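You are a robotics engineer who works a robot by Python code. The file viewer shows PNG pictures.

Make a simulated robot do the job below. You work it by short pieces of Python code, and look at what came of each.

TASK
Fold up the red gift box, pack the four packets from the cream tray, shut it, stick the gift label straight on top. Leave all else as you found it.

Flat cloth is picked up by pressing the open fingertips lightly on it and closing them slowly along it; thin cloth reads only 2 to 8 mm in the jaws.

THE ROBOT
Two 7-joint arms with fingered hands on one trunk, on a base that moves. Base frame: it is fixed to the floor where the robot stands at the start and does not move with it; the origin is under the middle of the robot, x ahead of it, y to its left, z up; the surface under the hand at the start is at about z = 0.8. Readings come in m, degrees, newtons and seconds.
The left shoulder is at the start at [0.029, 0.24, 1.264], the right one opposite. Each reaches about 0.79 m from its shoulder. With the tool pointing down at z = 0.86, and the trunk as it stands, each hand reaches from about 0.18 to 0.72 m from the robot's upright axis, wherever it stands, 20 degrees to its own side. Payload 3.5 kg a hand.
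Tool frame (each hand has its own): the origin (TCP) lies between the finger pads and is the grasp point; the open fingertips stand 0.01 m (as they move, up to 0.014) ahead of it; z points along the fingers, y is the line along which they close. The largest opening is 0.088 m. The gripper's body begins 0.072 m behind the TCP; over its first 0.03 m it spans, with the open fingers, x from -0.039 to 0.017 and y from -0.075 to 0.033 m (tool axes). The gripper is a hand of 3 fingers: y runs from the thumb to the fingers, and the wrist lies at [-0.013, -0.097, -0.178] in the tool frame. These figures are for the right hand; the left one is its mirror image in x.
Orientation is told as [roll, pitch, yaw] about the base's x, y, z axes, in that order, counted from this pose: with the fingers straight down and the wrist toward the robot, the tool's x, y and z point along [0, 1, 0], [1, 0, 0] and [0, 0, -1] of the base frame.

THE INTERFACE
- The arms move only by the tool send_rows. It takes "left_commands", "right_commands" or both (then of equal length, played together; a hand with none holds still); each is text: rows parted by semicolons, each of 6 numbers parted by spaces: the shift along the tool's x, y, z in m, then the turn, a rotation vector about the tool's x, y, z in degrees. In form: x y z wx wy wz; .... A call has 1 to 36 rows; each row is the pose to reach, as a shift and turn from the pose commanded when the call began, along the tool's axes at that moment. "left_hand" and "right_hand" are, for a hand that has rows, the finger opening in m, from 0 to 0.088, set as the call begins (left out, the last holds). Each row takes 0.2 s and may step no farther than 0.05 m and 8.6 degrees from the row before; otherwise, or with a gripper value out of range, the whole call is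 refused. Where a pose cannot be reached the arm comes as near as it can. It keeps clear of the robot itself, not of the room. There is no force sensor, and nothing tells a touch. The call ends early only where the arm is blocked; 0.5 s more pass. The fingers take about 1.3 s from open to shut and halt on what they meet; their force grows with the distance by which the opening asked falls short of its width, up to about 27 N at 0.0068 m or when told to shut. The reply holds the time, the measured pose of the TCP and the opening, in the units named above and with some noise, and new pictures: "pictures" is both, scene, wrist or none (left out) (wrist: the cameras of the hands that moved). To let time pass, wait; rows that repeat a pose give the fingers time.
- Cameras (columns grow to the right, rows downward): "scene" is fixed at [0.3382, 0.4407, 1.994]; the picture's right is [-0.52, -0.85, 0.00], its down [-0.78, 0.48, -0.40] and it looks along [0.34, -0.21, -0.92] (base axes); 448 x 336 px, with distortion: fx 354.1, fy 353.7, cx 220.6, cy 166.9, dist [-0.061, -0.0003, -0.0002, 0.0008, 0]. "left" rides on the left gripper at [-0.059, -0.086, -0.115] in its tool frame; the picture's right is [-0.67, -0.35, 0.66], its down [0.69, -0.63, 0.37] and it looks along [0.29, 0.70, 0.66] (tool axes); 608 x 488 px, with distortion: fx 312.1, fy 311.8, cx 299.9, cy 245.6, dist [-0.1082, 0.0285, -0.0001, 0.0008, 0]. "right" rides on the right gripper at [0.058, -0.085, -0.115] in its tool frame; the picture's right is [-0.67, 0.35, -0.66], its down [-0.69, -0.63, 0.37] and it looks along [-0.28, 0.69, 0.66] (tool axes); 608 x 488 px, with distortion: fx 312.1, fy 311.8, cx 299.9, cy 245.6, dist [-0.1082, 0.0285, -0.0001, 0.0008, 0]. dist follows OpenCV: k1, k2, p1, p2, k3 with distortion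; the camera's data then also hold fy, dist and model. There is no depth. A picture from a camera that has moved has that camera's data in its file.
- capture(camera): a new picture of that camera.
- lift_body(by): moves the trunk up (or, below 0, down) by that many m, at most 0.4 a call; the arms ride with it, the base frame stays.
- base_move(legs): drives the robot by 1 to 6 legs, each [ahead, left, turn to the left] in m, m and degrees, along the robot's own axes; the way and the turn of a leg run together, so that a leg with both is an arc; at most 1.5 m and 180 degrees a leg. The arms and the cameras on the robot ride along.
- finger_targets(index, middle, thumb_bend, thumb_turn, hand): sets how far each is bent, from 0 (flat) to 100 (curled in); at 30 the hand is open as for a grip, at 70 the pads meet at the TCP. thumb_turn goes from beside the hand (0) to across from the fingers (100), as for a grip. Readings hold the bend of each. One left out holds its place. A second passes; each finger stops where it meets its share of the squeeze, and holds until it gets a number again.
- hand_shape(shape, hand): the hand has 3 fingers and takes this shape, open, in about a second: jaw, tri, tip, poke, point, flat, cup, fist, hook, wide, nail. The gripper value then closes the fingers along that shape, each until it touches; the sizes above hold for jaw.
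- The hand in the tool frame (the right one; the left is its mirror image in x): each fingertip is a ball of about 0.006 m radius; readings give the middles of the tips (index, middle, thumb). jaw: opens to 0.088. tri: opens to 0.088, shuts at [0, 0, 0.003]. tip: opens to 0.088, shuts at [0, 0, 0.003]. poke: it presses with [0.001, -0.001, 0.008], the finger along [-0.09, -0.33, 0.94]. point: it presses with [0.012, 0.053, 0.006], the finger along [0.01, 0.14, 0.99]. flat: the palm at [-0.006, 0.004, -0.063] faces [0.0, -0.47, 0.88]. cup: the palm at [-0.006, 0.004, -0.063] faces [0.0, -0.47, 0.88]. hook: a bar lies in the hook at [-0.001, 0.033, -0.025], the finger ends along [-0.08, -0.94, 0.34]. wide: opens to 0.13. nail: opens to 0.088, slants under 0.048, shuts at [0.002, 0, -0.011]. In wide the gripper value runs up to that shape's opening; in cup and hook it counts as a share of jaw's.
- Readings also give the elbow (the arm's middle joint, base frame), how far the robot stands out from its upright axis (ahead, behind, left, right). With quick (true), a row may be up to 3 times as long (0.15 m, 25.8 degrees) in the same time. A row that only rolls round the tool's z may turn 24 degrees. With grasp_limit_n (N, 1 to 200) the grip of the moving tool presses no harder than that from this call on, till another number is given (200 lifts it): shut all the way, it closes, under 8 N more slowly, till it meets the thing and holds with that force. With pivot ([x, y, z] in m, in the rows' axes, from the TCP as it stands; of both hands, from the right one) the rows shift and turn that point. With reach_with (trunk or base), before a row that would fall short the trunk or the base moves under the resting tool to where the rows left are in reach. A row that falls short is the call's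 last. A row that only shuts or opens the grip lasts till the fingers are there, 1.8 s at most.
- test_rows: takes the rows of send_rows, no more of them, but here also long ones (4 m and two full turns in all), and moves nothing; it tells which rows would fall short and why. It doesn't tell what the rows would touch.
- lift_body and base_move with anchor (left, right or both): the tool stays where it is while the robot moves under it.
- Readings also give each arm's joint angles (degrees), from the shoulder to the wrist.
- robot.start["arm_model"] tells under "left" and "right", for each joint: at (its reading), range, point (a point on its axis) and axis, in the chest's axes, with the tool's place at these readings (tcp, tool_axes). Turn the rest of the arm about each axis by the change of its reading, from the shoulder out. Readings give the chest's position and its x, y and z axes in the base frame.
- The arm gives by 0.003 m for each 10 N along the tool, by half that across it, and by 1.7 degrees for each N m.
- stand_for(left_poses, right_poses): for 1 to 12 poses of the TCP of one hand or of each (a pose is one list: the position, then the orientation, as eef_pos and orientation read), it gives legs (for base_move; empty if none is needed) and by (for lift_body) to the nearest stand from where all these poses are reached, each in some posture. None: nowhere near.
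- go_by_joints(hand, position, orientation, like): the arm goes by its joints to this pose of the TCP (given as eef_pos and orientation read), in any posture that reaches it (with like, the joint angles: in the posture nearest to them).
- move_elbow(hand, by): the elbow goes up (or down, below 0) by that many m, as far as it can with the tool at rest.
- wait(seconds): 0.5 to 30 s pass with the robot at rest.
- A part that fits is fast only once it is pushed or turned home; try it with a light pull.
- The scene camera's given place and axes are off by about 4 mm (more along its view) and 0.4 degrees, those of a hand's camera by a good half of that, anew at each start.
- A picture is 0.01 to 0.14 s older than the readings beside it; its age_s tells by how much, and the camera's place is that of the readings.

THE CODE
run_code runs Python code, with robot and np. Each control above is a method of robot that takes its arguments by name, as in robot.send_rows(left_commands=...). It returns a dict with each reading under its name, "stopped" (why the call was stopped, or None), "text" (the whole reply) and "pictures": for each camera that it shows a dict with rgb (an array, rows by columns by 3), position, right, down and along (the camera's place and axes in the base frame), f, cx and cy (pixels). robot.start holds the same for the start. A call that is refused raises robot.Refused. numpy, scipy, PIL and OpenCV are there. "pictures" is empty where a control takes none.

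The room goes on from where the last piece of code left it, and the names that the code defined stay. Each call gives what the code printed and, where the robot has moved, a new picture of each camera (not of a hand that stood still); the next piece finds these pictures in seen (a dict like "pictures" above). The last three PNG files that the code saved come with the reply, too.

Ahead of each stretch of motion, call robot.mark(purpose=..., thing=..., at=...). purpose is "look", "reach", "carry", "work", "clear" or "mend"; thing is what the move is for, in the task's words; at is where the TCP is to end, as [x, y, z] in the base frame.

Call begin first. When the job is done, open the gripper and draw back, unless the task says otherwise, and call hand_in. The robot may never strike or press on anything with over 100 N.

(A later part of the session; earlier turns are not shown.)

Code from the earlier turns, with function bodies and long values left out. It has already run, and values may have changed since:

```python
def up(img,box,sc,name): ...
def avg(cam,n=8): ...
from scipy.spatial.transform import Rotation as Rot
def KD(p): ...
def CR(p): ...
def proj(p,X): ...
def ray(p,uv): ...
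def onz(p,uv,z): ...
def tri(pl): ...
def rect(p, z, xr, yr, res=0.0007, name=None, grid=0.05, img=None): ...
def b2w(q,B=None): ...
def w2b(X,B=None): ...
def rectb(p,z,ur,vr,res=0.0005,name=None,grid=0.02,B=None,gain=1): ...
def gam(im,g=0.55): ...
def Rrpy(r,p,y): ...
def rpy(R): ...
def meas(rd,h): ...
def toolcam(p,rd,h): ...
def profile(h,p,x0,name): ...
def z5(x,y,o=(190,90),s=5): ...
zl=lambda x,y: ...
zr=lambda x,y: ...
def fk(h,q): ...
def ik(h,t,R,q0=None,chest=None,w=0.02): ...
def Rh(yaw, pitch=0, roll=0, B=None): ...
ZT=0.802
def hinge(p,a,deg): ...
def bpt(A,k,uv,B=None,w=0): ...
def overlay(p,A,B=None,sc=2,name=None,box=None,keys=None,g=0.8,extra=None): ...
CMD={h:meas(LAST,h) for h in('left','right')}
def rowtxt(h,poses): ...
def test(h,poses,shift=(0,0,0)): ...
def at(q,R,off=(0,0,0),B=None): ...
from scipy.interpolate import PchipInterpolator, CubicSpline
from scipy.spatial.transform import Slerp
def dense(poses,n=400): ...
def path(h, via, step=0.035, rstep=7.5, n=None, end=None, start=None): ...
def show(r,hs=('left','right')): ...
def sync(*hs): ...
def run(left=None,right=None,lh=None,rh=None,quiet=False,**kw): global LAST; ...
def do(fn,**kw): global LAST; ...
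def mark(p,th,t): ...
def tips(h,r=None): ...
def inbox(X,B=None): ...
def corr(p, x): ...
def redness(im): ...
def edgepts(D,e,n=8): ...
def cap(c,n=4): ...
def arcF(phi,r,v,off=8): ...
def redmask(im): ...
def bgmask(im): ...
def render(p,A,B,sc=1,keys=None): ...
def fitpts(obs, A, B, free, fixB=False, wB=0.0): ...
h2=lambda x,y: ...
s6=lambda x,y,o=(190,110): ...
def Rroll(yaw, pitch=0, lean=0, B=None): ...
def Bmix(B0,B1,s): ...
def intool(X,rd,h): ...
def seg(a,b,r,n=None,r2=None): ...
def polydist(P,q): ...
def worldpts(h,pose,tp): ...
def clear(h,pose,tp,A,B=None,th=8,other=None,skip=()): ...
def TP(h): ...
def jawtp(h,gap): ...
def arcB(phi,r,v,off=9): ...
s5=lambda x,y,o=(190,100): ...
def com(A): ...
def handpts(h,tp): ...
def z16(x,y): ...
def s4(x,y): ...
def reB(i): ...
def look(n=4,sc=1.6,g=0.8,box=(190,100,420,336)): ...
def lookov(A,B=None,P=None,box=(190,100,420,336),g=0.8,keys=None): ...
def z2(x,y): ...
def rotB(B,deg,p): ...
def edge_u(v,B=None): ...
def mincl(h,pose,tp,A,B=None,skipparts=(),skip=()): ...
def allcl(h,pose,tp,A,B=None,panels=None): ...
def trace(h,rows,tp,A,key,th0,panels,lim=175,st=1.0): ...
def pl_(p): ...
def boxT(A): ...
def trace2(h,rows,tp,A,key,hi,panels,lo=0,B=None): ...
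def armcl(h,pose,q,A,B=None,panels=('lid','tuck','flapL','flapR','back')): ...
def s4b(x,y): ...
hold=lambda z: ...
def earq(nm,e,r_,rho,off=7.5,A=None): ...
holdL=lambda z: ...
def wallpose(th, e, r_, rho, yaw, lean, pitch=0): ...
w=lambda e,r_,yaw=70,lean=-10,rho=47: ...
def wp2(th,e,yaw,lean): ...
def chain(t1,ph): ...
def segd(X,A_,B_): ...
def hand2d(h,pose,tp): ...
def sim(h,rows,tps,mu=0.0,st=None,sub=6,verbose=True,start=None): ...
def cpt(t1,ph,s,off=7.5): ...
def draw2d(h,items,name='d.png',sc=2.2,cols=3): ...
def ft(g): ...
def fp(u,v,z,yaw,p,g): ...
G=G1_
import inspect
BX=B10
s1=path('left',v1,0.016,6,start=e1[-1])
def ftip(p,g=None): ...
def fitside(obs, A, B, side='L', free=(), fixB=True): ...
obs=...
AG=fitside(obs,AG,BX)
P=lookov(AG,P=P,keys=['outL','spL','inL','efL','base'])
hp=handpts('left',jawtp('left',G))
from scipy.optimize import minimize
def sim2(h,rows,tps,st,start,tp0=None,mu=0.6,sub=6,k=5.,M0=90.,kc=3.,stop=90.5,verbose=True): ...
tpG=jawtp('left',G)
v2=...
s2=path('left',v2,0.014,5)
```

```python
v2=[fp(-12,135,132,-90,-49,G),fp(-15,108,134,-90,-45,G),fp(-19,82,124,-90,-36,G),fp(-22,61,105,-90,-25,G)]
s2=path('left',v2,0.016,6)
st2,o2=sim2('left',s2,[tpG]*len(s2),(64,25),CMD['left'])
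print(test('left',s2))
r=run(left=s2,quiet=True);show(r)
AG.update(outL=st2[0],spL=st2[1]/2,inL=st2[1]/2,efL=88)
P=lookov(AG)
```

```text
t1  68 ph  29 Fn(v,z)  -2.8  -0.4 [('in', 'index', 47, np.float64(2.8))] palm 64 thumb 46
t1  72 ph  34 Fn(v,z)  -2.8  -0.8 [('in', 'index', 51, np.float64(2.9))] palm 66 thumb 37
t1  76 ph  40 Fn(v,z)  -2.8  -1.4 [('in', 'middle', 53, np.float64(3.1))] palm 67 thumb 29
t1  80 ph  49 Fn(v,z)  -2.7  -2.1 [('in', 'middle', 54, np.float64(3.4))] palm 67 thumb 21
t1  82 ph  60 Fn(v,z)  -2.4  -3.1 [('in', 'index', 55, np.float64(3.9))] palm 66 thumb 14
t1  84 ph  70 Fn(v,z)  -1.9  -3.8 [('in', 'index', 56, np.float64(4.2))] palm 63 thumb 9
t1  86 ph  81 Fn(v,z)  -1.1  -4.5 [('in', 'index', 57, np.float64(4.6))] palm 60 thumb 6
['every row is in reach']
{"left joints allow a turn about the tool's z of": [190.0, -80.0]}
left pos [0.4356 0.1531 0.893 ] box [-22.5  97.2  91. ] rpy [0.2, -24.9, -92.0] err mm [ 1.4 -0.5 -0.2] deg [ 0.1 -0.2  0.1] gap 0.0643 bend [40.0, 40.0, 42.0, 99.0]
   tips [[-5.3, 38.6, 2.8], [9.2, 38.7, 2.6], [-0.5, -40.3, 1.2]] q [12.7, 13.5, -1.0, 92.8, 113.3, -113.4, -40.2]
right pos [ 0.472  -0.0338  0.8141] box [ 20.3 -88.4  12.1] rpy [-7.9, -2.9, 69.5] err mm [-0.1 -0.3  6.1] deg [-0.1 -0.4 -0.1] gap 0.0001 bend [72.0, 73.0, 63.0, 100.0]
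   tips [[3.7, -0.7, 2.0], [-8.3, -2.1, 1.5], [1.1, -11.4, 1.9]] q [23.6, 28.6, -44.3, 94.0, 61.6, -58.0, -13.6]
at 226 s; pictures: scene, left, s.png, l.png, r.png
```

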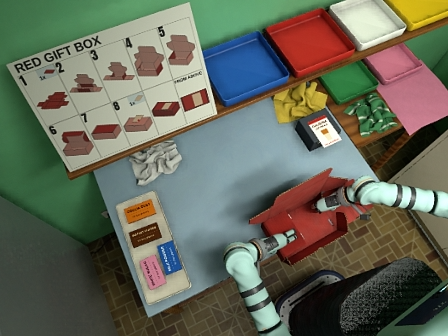

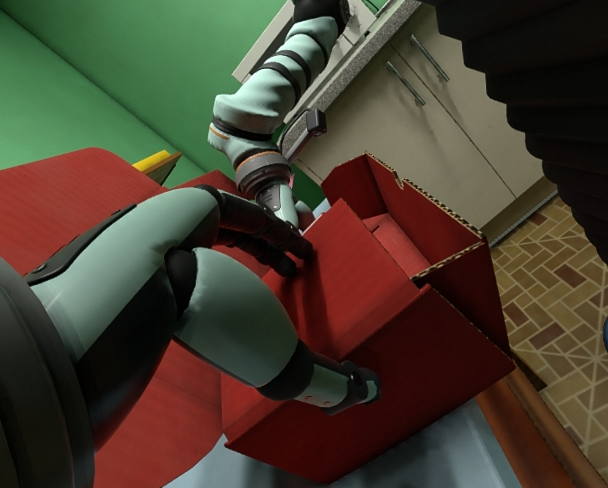

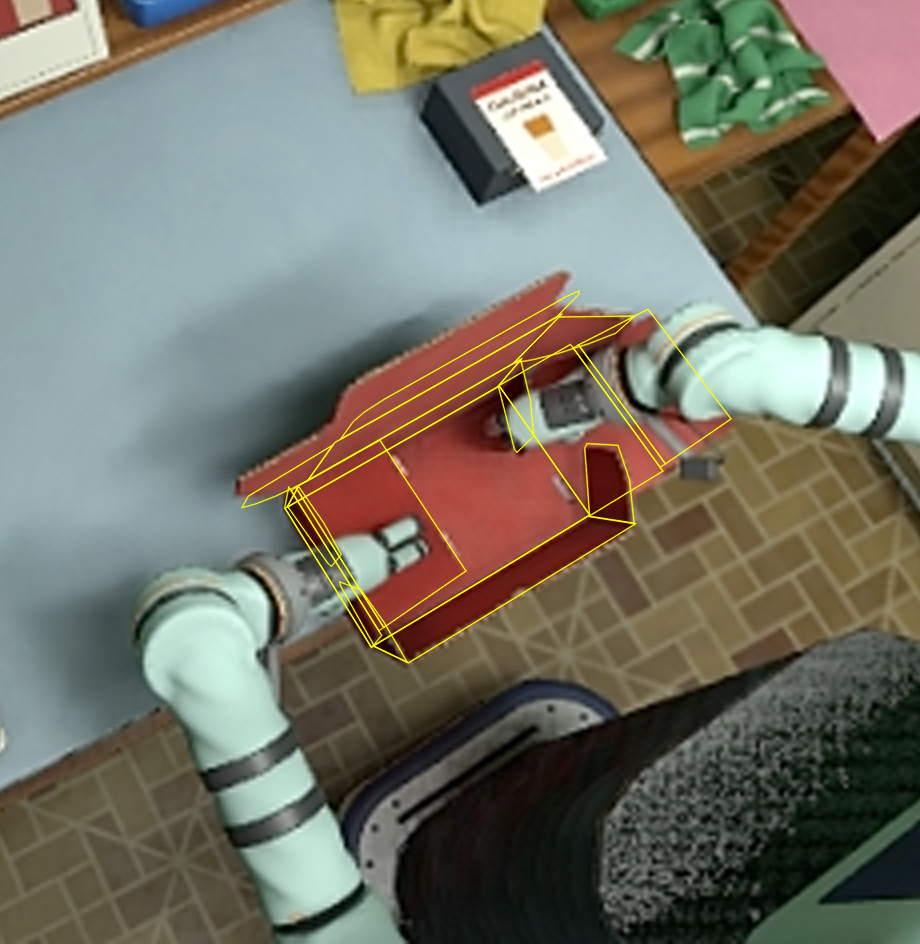

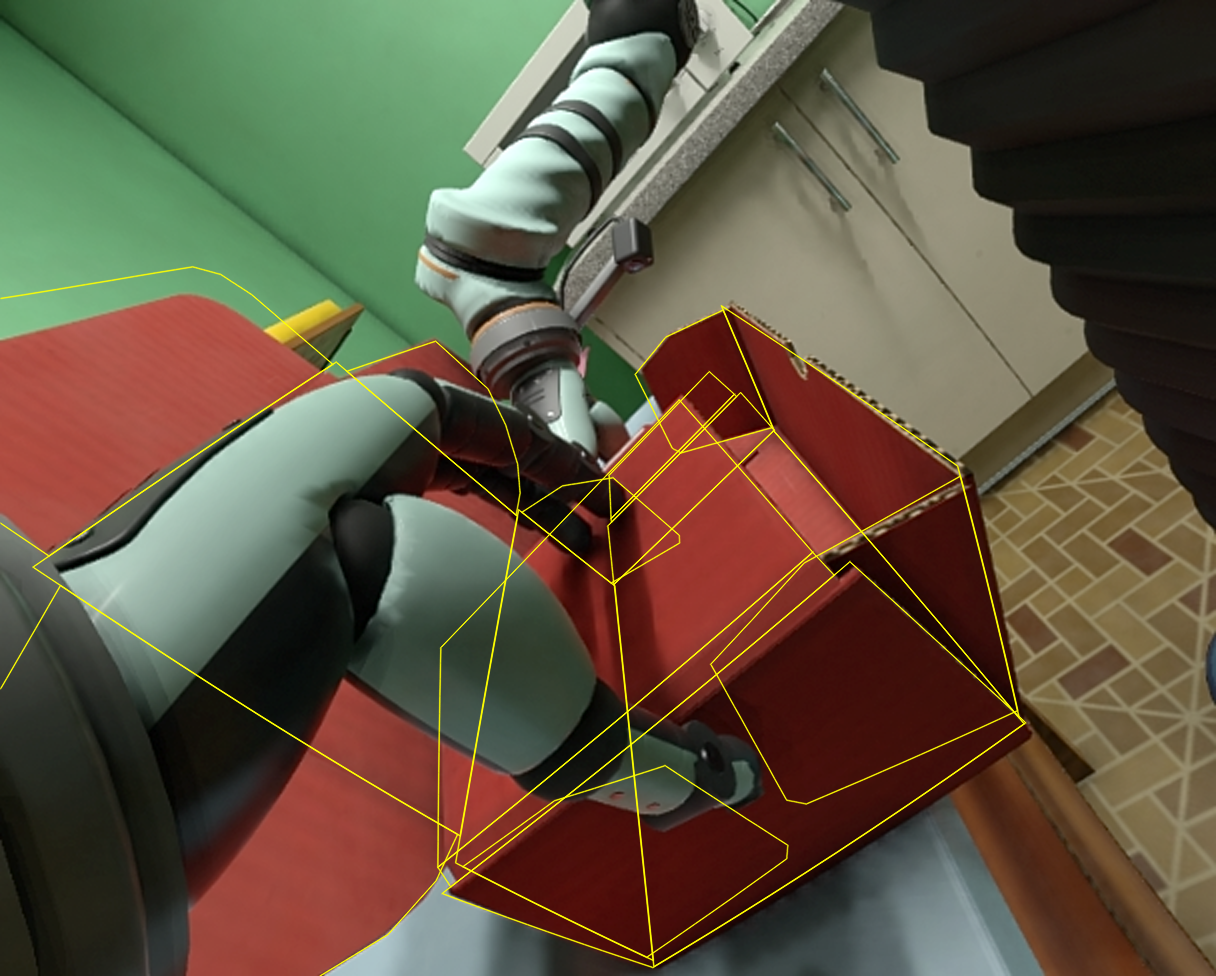

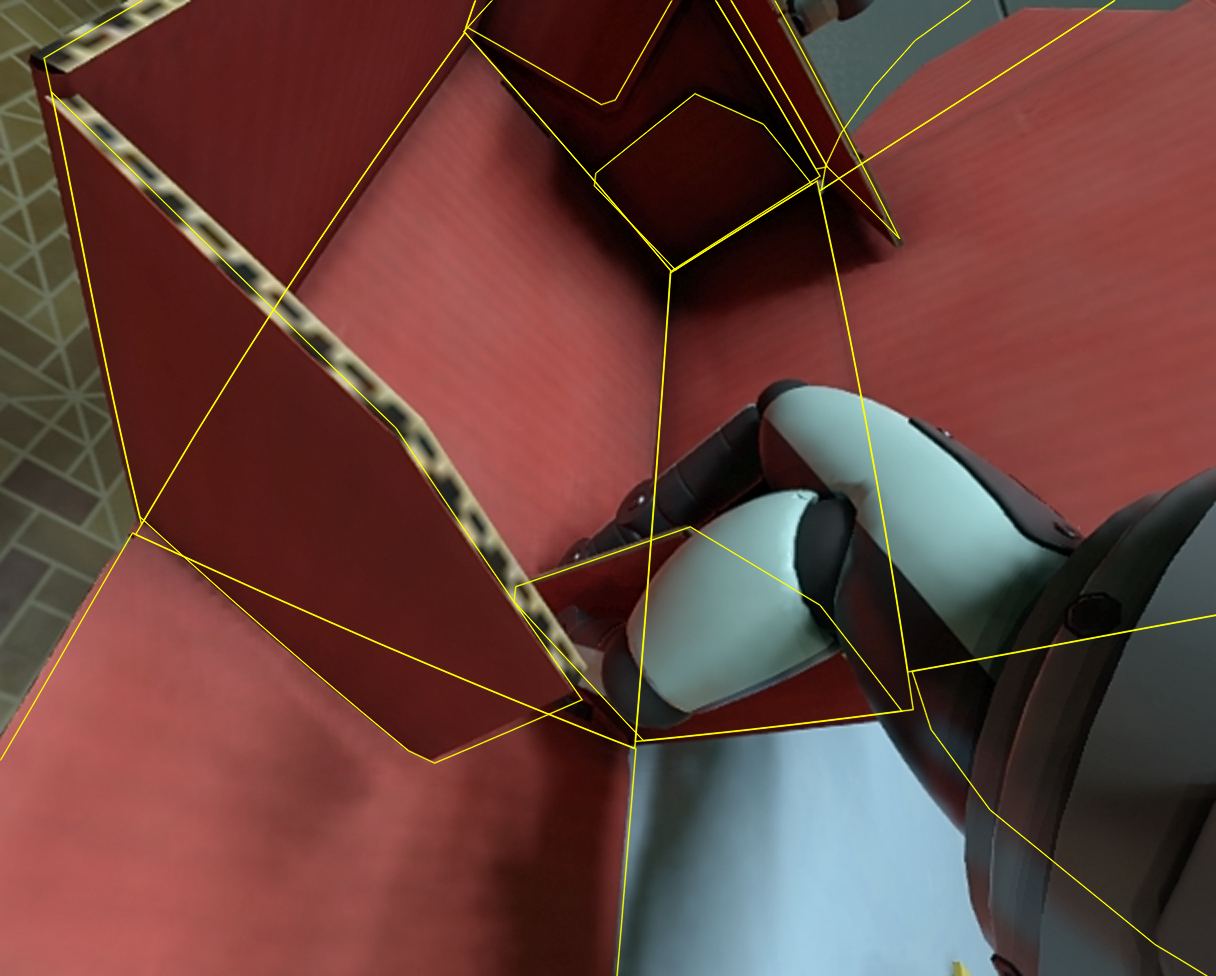

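```python
pl=cap('left',8)
up(gam(pl['rgb'],0.65),(330,200,530,380),6,'l.png')
overlay(pl,AG,None,6,'r.png',(330,200,530,380),keys=['efL','outL','spL','inL','front'],g=0.65)
print(inbox(pl['position']))
```

```text
[-79.4 218.9 159.2]
at 226 s; pictures: l.png, r.png
```

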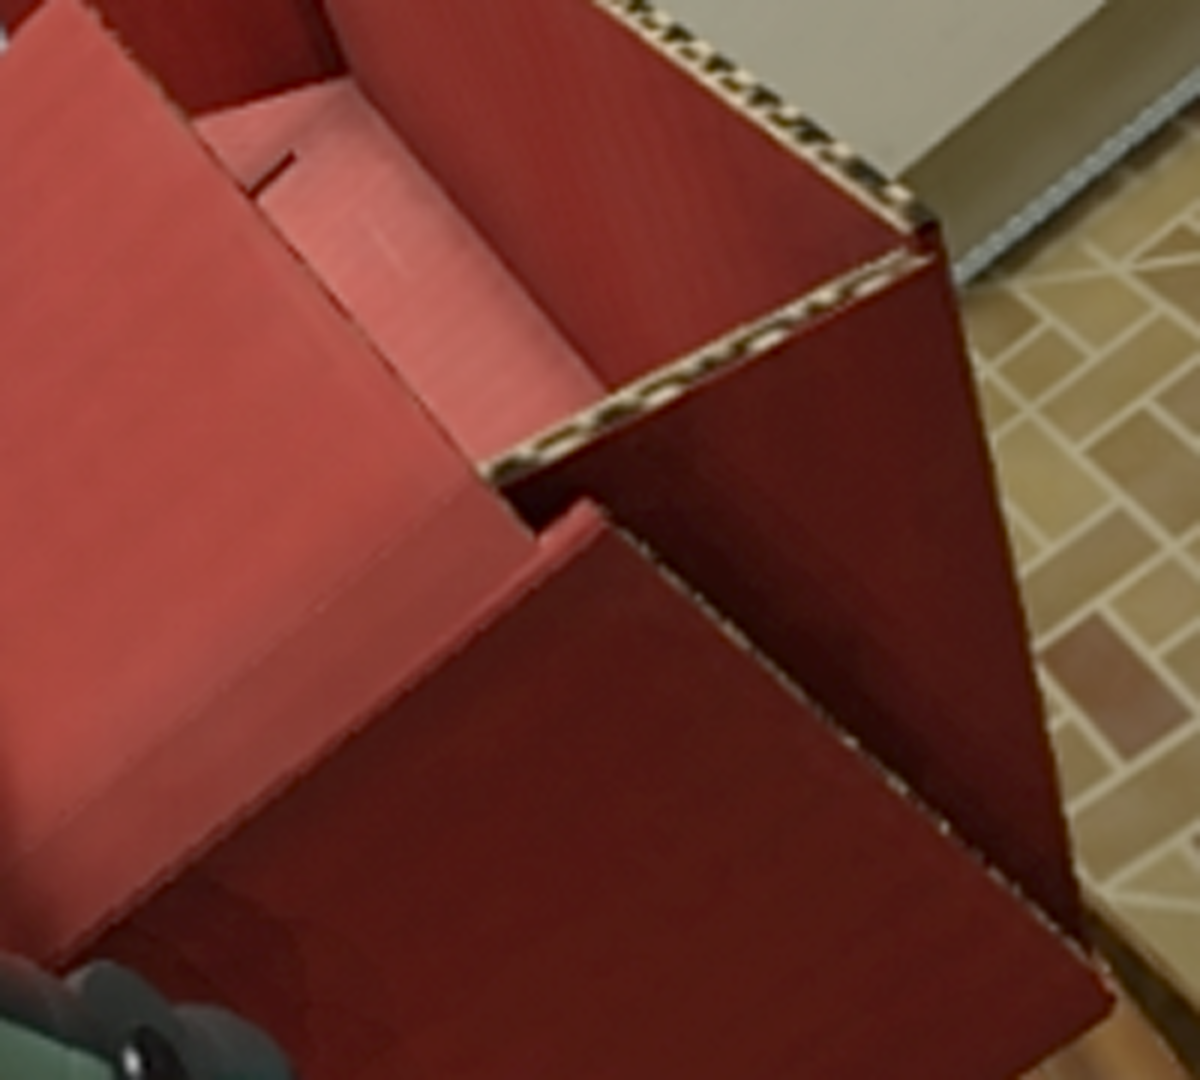

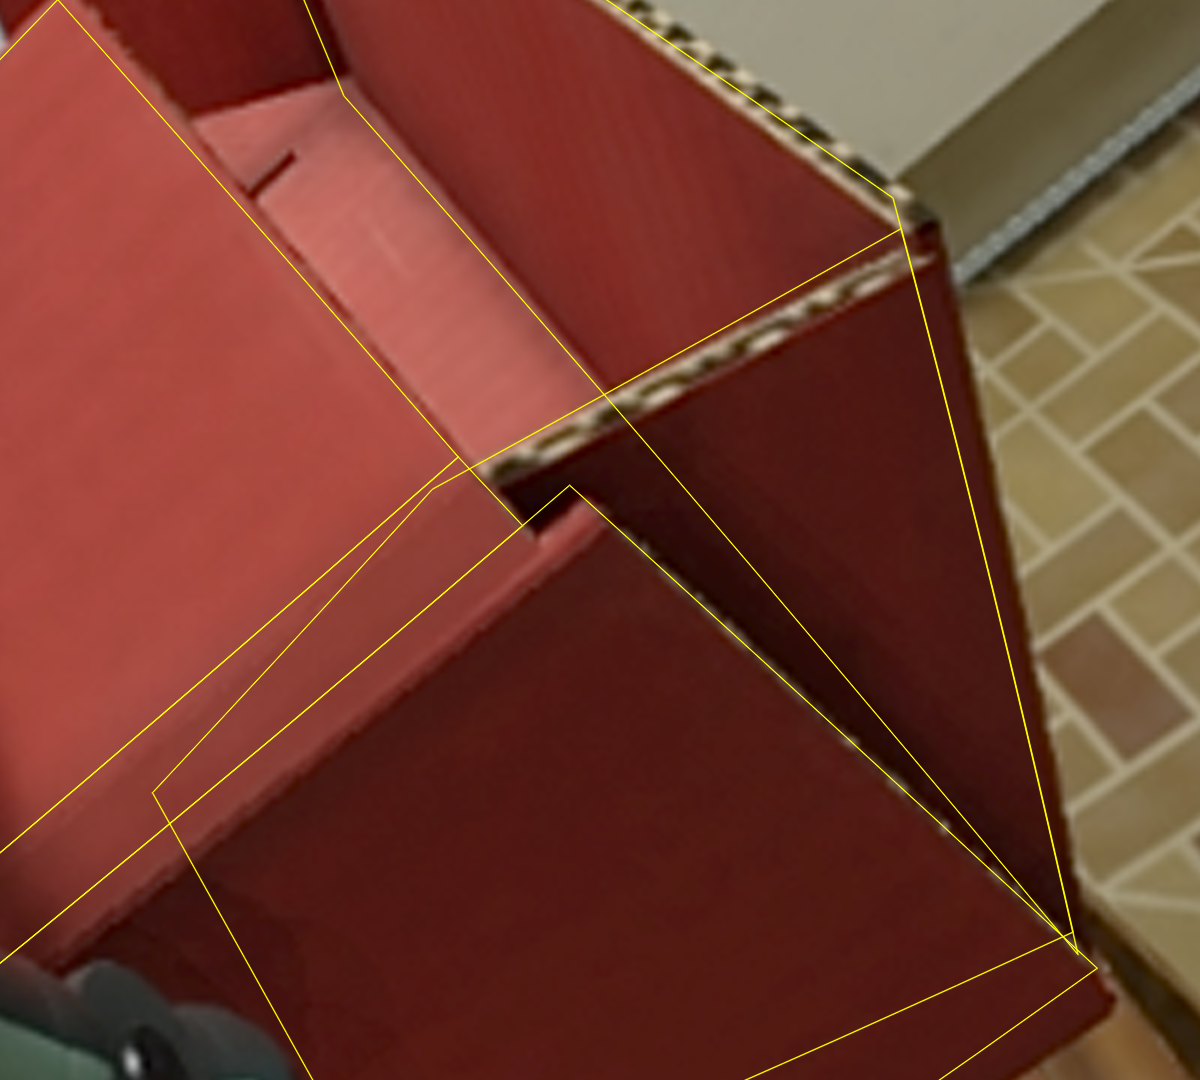

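```python
AG.update(front=68,lid=-7,efL=88)
def fq(u,v,z,yaw,p,roll,g): return at((u,v,z),Rh(yaw,p,roll),ft(g))
def keyrows(keys,n,g0,g1,rate=0.0136):
    K=np.array(keys,float);x=np.linspace(0,1,n+1)[1:];Y=PchipInterpolator(K[:,0],K[:,1:])(x);rows=[];gs=[]
    for i,y in enumerate(Y):
        g=g0+np.sign(g1-g0)*min(abs(g1-g0),rate*(i+1));gs.append(g);rows.append(fq(*y,g))
    return rows,gs
def steps(h,rows,start=None):
    P_=[start or CMD[h]]+list(rows)
    return (np.array([np.linalg.norm(b[0]-a[0])*1000 for a,b in zip(P_,P_[1:])]).round(0),np.array([np.degrees(Rot.from_matrix(b[1]@a[1].T).magnitude()) for a,b in zip(P_,P_[1:])]).round(1))
def thumbq(p,g): return inbox(p[0]+p[1]@(jawtp('left',g)[2]/1000))
k1=[(0,-22,61,105,-90,-25,0),(0.25,-22,60,102,-74,-11,0),(0.55,-22,60,100,-48,-4,0),(0.78,-20,60,97,-28,-6,0),(1,-18,60,88,-17,-15,0)]
p1,g1=keyrows(k1,12,G,0.088)
print(steps('left',p1))
for p,g in zip(p1,g1):
    c=allcl('left',p,jawtp('left',g),AG,panels=['front','efL','outL','spL','lid','flapL'])
    print(ftip(p,g).round(),thumbq(p,g).round(),{k:v[:2] for k,v in c.items() if v[0]<25})
print(test('left',p1))
for g in (0.088,0.066,0.05): print(g,handpts('left',jawtp('left',g))['thumb'][[0,8,13,17]].round(1).tolist())
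```

```text
(array([8., 6., 6., 6., 7., 7., 6., 7., 6., 6., 7., 9.]), array([7.4, 7.2, 6.9, 7.2, 7.7, 7.7, 7.4, 7.9, 7.2, 5.6, 5.5, 5.5]))
[-22.  60. 104.] [-31. 148.  74.] {'thumb': (20.4, 'outL')}
[-22.  60. 103.] [-41. 156.  78.] {}
[-22.  60. 102.] [-51. 155.  84.] {}
[-22.  60. 101.] [-62. 152.  88.] {}
[-22.  60. 101.] [-74. 146.  92.] {'thumb': (22.2, 'outL')}
[-22.  60. 100.] [-85. 139.  94.] {'thumb': (21.7, 'outL')}
[-22.  60. 100.] [-95. 130.  94.] {'thumb': (20.2, 'efL')}
[-21.  60.  99.] [-103.  119.   92.] {'thumb': (14.0, 'front')}
[-20.  60.  98.] [-108.  109.   89.] {'thumb': (11.6, 'front')}
[-20.  60.  96.] [-112.  100.   84.] {'thumb': (10.0, 'front')}
[-19.  60.  92.] [-113.   93.   75.] {'thumb': (7.1, 'front')}
[-18.  60.  88.] [-112.   87.   63.] {'thumb': (4.2, 'front')}
['every row is in reach']
0.088 [[-8.0, -22.0, -78.0, 12.5], [-0.0, -36.0, -37.0, 11.0], [-0.0, -43.4, -17.7, 8.5], [-0.0, -49.1, -2.9, 6.8]]
0.066 [[-8.0, -22.0, -78.0, 12.5], [-0.0, -33.2, -37.0, 11.0], [-0.0, -38.1, -12.9, 8.5], [-0.0, -40.0, 2.0, 6.5]]
Traceback (most recent call last):
  File "code126", line 19, in <module>
    for g in (0.088,0.066,0.05): print(g,handpts('left',jawtp('left',g))['thumb'][[0,8,13,17]].round(1).tolist())
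                                         ~~~~~~~~~~~~~~~~~~~~~~~~~~~~~~~~~~~~~~~~^^^^^^^^^^^^^
IndexError: index 17 is out of bounds for axis 0 with size 17
at 226 s; pictures: scene
```

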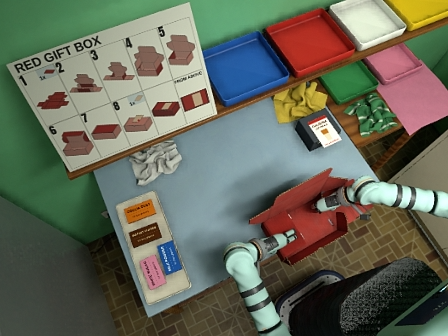

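```python
k1=[(0,-22,61,105,-90,-25,0),(0.25,-22,60,102,-74,-11,0),(0.55,-22,60,100,-48,-4,0),(0.78,-22,60,97,-28,-6,0),(1,-22,60,89,-17,-15,0)]
p1,g1=keyrows(k1,12,G,0.088)
mark('work','front wall and left inner wall of the red gift box',p1[-1][0])
r=run(left=p1,lh=0.088,quiet=True);show(r)
print(inbox(tips('left')))
AG.update(outL=86,spL=49,inL=49)
P=lookov(AG)
```

```text
{"left joints allow a turn about the tool's z of": [360.0, -20.0]}
left pos [0.3876 0.1299 0.8826] box [-69.7  72.3  80.6] rpy [0.3, -15.7, -18.8] err mm [-0.2 -0.1  1.6] deg [ 0.  -0.8  0.3] gap 0.0851 bend [32.0, 30.0, 30.0, 97.0]
   tips [[-5.2, 49.3, 1.9], [8.2, 49.6, 2.5], [-0.3, -49.9, 0.4]] q [-14.5, 13.4, -30.6, 127.8, 10.4, -64.8, 30.6]
right pos [ 0.4712 -0.034   0.8145] box [ 19.5 -88.6  12.5] rpy [-7.9, -2.9, 69.5] err mm [-0.9 -0.5  6.5] deg [-0.1 -0.4 -0.1] gap 0.0001 bend [72.0, 73.0, 63.0, 100.0]
   tips [[3.7, -0.7, 2.0], [-7.5, -1.9, 1.6], [1.1, -11.4, 1.9]] q [23.6, 28.5, -44.3, 93.8, 61.6, -57.9, -13.8]
[[ -25.3   53.5   92.1]
 [ -21.    66.2   91.7]
 [-115.7   85.9   66.7]]
at 229 s; pictures: scene, left, s.png, l.png, r.png
```

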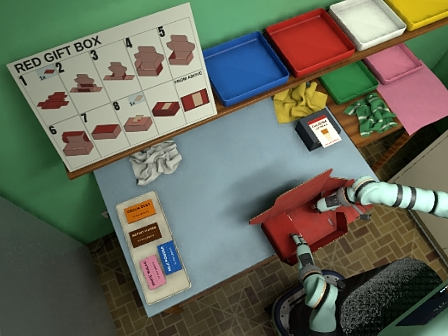

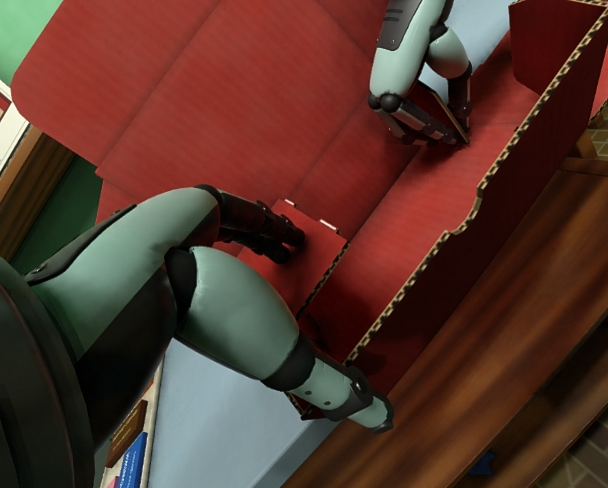

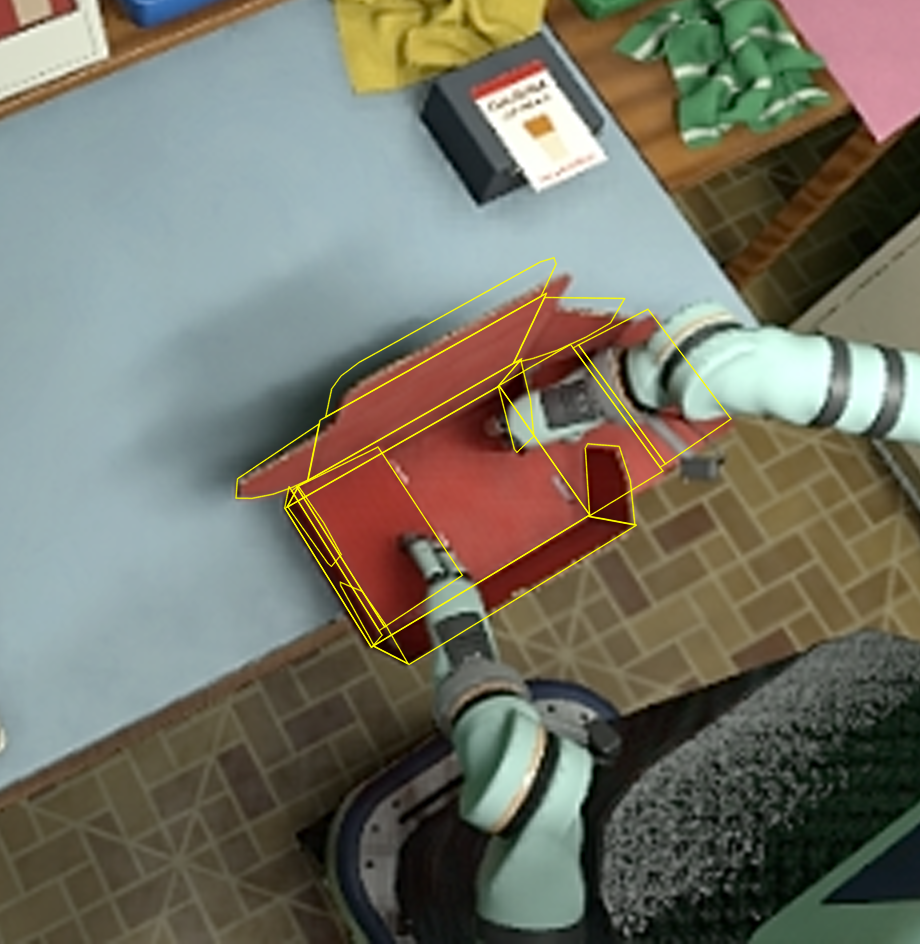

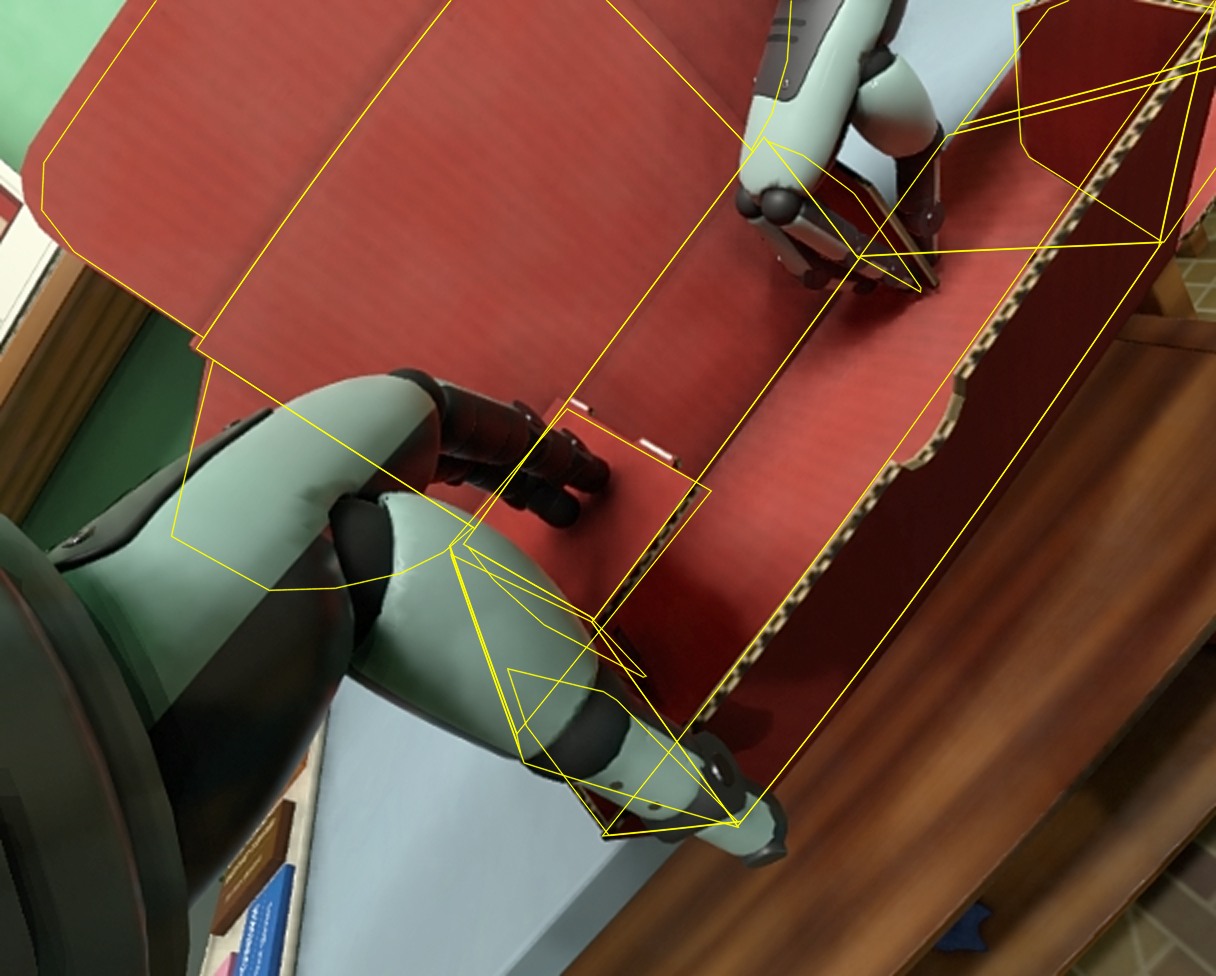

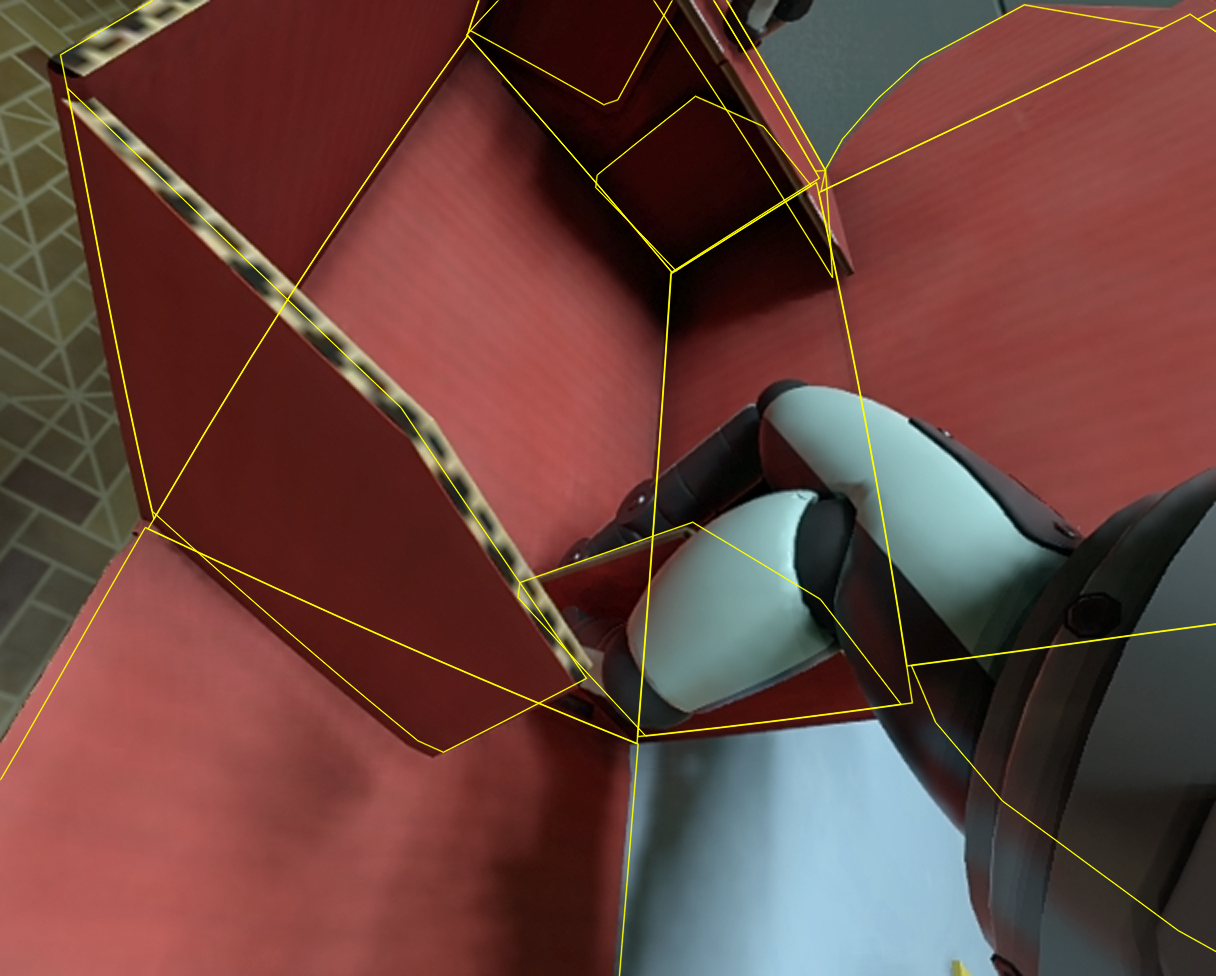

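```python
AG.update(front=70,lid=-3)
def frontang(p,g):
    for a in np.arange(66,100,0.5):
        c=allcl('left',p,jawtp('left',g),dict(AG,front=a),panels=['front'])['thumb']
        if c[0]>0.3: return a,c[2]
    return None
def inang(p,g,t1=89):
    for ph in np.arange(90,186,0.5):
        c=allcl('left',p,jawtp('left',g),dict(AG,outL=t1,spL=ph/2,inL=ph/2),panels=['inL','spL','outL'])
        m=min((c[k] for k in('index','middle','palm')),key=lambda x:x[0])
        if m[0]>1.0: return ph,m[1:],c['palm'][0]
    return 'jam',m[0],m[1:],c['palm'][0]
def arcpt(beta,s,t1=89,off=9.0):
    P0,P1,P2,P3=[q[0] for q in chain(np.array([float(t1)]),np.array([180.+beta-t1]))]
    b=np.radians(beta);return P2+s*np.array([-np.cos(b),-np.sin(b)])+off*np.array([-np.sin(b),np.cos(b)])
for b in range(0,91,15): print(b,arcpt(b,47).round(1),arcpt(b,54).round(1))
def fm(u,v,z,yaw,p,roll,g): return at((u,v,z),Rh(yaw,p,roll),jawtp('left',g)[1]/1000)   # pose by the middle fingertip
def rowsM(L,g0,g1,rate=0.0136):
    rows=[];gs=[]
    for i,(beta,s,u,yaw,p,roll) in enumerate(L):
        g=g0+np.sign(g1-g0)*min(abs(g1-g0),rate*(i+1));v,z=arcpt(beta,s);rows.append(fm(u,v,z,yaw,p,roll,g));gs.append(g)
    return rows,gs
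LA=[(4,45,-20,-19,-18,0),(5,45,-20,-21,-20,0),(7,46,-20,-23,-21,0),(16,48,-20,-23,-16,1),(27,50,-20,-22,-9,2)]
pA,gA=rowsM(LA,0.088,0.052)
LB=[(38,52,-20,-19,-3,3),(49,53,-20,-15,2,4),(60,54,-19,-11,5,5),(70,55,-18,-6,6,6),(79,56,-17,-2,6,7),(86,57,-17,1,6,8),(91,59,-17,2,6,8)]
pB,gB=rowsM(LB,0.052,0.046)
for p,g in zip(pA+pB,gA+gB): print(round(g,3),ftip(p,g).round(),thumbq(p,g).round(),frontang(p,g),inang(p,g))
print(steps('left',pA+pB));print(test('left',pA+pB))
```

```text
0 [62.7 92.8] [55.7 92.8]
15 [61.4 79.7] [54.7 77.9]
30 [63.5 66.8] [57.5 63.3]
45 [68.8 55. ] [63.8 50. ]
60 [76.8 44.9] [73.3 38.8]
75 [87.1 37.3] [85.3 30.5]
90 [98.9 32.5] [98.9 25.5]
0.074 [-22.  57.  90.] [-102.   83.   63.] (np.float64(71.5), (-148, 83, -10)) (np.float64(96.5), ('inL', (-20, 243, -10)), 55.8)
0.061 [-22.  57.  89.] [-88.  80.  64.] (np.float64(66.0), (-135, 80, 7)) (np.float64(97.5), ('inL', (-20, 243, -10)), 56.3)
0.052 [-23.  56.  87.] [-80.  78.  64.] (np.float64(66.0), (-146, 81, 16)) (np.float64(99.5), ('inL', (-20, 244, -10)), 56.3)
0.052 [-23.  54.  78.] [-81.  77.  62.] (np.float64(66.0), (-144, 78, 14)) (np.float64(108.5), ('inL', (-20, 246, -10)), 55.4)
0.052 [-23.  54.  68.] [-83.  76.  58.] (np.float64(66.0), (-127, 76, 10)) (np.float64(119.5), ('inL', (-20, 248, -10)), 53.2)
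0.046 [-22.  55.  57.] [-79.  73.  55.] (np.float64(66.0), (-122, 73, 12)) (np.float64(130.5), ('inL', (-20, 250, -10)), 49.6)
0.046 [-22.  60.  47.] [-79.  73.  50.] (np.float64(66.0), (-118, 73, 10)) (np.float64(141.5), ('inL', (-20, 251, -10)), 42.8)
0.046 [-20.  66.  38.] [-78.  76.  44.] (np.float64(66.0), (-112, 76, 8)) (np.float64(152.5), ('inL', (-19, 252, -10)), 34.2)
0.046 [-19.  74.  31.] [-77.  78.  38.] (np.float64(96.5), (-148, 72, -14)) (np.float64(162.5), ('inL', (-18, 253, -10)), 25.6)
0.046 [-17.  82.  26.] [-76.  81.  33.] (np.float64(99.0), (-147, 73, -15)) (np.float64(171.5), ('inL', (-17, 254, -10)), 17.6)
0.046 [-17.  88.  22.] [-76.  85.  29.] None (np.float64(178.5), ('inL', (-17, 255, -10)), 11.6)
0.046 [-17.  93.  19.] [-75.  89.  26.] None (np.float64(183.5), ('inL', (-17, 257, -11)), 5.9)
(array([8., 7., 4., 6., 7., 8., 8., 9., 8., 8., 6., 5.]), array([3.6, 2.8, 2.2, 5.1, 7.2, 6.8, 6.5, 5.1, 5.1, 4. , 3.1, 1. ]))
['every row is in reach']
at 229 s; pictures: scene
```

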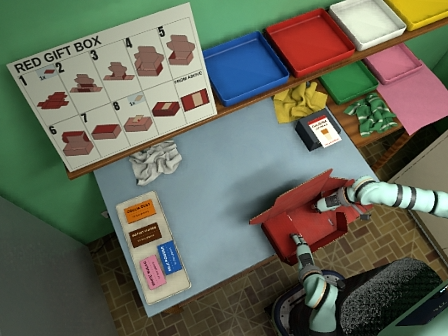

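```python
def frontang(p,g):
    for a in np.arange(104,60,-0.5):
        c=allcl('left',p,jawtp('left',g),dict(AG,front=a),panels=['front'])['thumb']
        if c[0]<0.3: return float(a),c[2]
    return None
LA=[(4,45,-20,-19,-18,0),(5,45,-20,-21,-20,0),(7,45,-20,-23,-21,0),(16,46,-20,-23,-17,1),(27,47,-20,-22,-12,2)]
pA,gA=rowsM(LA,0.088,0.052)
LB=[(38,47,-20,-19,-8,3),(49,47,-20,-15,-6,4),(60,47,-20,-11,-5,5),(70,47,-20,-6,-5,6),(79,47,-20,-2,-5,7),(86,48,-20,1,-5,8),(91,50,-20,2,-5,8)]
pB,gB=rowsM(LB,0.052,0.052)
for p,g in zip(pA+pB,gA+gB): print(round(g,3),ftip(p,g).round(),thumbq(p,g).round(),frontang(p,g),inang(p,g))
print(steps('left',pA+pB));print(test('left',pA+pB))
```

```text
0.074 [-22.  57.  90.] [-102.   83.   63.] (71.0, (-149, 83, -9)) (np.float64(96.5), ('inL', (-20, 243, -10)), 55.8)
0.061 [-22.  57.  89.] [-88.  80.  64.] (80.0, (-149, 82, -11)) (np.float64(97.5), ('inL', (-20, 243, -10)), 56.3)
0.052 [-23.  57.  87.] [-80.  79.  65.] (87.0, (-133, 79, -9)) (np.float64(99.5), ('inL', (-20, 243, -10)), 56.3)
0.052 [-23.  56.  79.] [-81.  78.  61.] (86.0, (-129, 79, -9)) (np.float64(108.5), ('inL', (-20, 244, -10)), 54.7)
0.052 [-23.  56.  69.] [-82.  78.  56.] (84.0, (-125, 78, -9)) (np.float64(119.5), ('inL', (-20, 245, -10)), 51.4)
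0.052 [-22.  59.  60.] [-84.  78.  52.] (83.5, (-148, 78, -11)) (np.float64(130.5), ('inL', (-20, 245, -10)), 46.3)
0.052 [-22.  64.  52.] [-85.  79.  46.] (83.5, (-154, 77, -11)) (np.float64(141.5), ('inL', (-20, 245, -10)), 39.7)
0.052 [-21.  70.  44.] [-85.  80.  39.] (85.0, (-147, 77, -13)) (np.float64(152.5), ('inL', (-20, 245, -10)), 32.6)
0.052 [-21.  76.  39.] [-85.  81.  34.] (86.0, (-146, 76, -14)) (np.float64(162.5), ('inL', (-20, 245, -10)), 26.3)
0.052 [-20.  83.  35.] [-85.  83.  30.] (87.0, (-147, 75, -14)) (np.float64(171.5), ('inL', (-20, 245, -10)), 20.9)
0.052 [-20.  89.  32.] [-85.  85.  27.] (88.0, (-148, 75, -14)) (np.float64(178.5), ('inL', (-20, 246, -10)), 16.6)
0.052 [-20.  93.  28.] [-84.  88.  23.] (89.0, (-150, 76, -14)) (np.float64(183.5), ('inL', (-20, 248, -10)), 11.8)
(array([8., 7., 4., 6., 7., 7., 8., 8., 7., 6., 5., 5.]), array([3.6, 2.8, 2.2, 4.1, 5.2, 5.2, 4.7, 4.3, 5.2, 4.2, 3.2, 1. ]))
['every row is in reach']
at 229 s; pictures: scene
```

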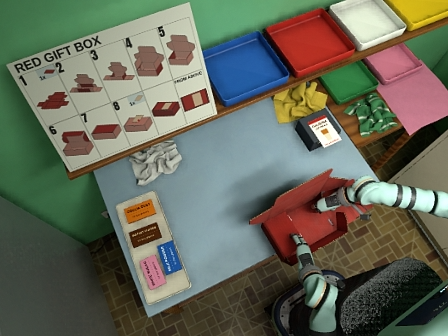

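```python
mark('work','left inner wall of the red gift box',pB[-1][0])
r=run(left=pA[:4],lh=0.052,quiet=True);show(r)
print(inbox(tips('left')))
AG.update(outL=88,spL=54,inL=54,front=86,efL=90)
P=lookov(AG)
```

```text
{"left joints allow a turn about the tool's z of": [350.0, -20.0]}
left pos [0.4033 0.1238 0.8751] box [-53.8  66.8  73.1] rpy [1.1, -17.1, -25.3] err mm [-1.3  0.4  0.6] deg [ 0.  -0.1 -0.3] gap 0.0259 bend [71.0, 58.0, 64.0, 100.0]
   tips [[-5.3, 6.9, -0.2], [9.6, 20.5, 2.4], [-2.5, -7.1, -1.0]] q [-9.6, 18.2, -31.4, 124.1, 15.3, -59.8, 27.5]
right pos [ 0.4716 -0.0344  0.8145] box [ 19.9 -89.   12.5] rpy [-8.0, -2.9, 69.5] err mm [-0.5 -0.9  6.5] deg [-0.1 -0.5 -0.1] gap 0.0001 bend [72.0, 73.0, 63.0, 100.0]
   tips [[3.7, -0.7, 2.0], [-7.7, -2.2, 0.9], [1.1, -11.4, 1.9]] q [23.6, 28.6, -44.2, 93.9, 61.6, -57.9, -13.7]
[[-49.9  59.3  75.2]
 [-31.4  67.6  77. ]
 [-61.3  67.2  71.9]]
at 230 s; pictures: scene, left, s.png, l.png, r.png
```

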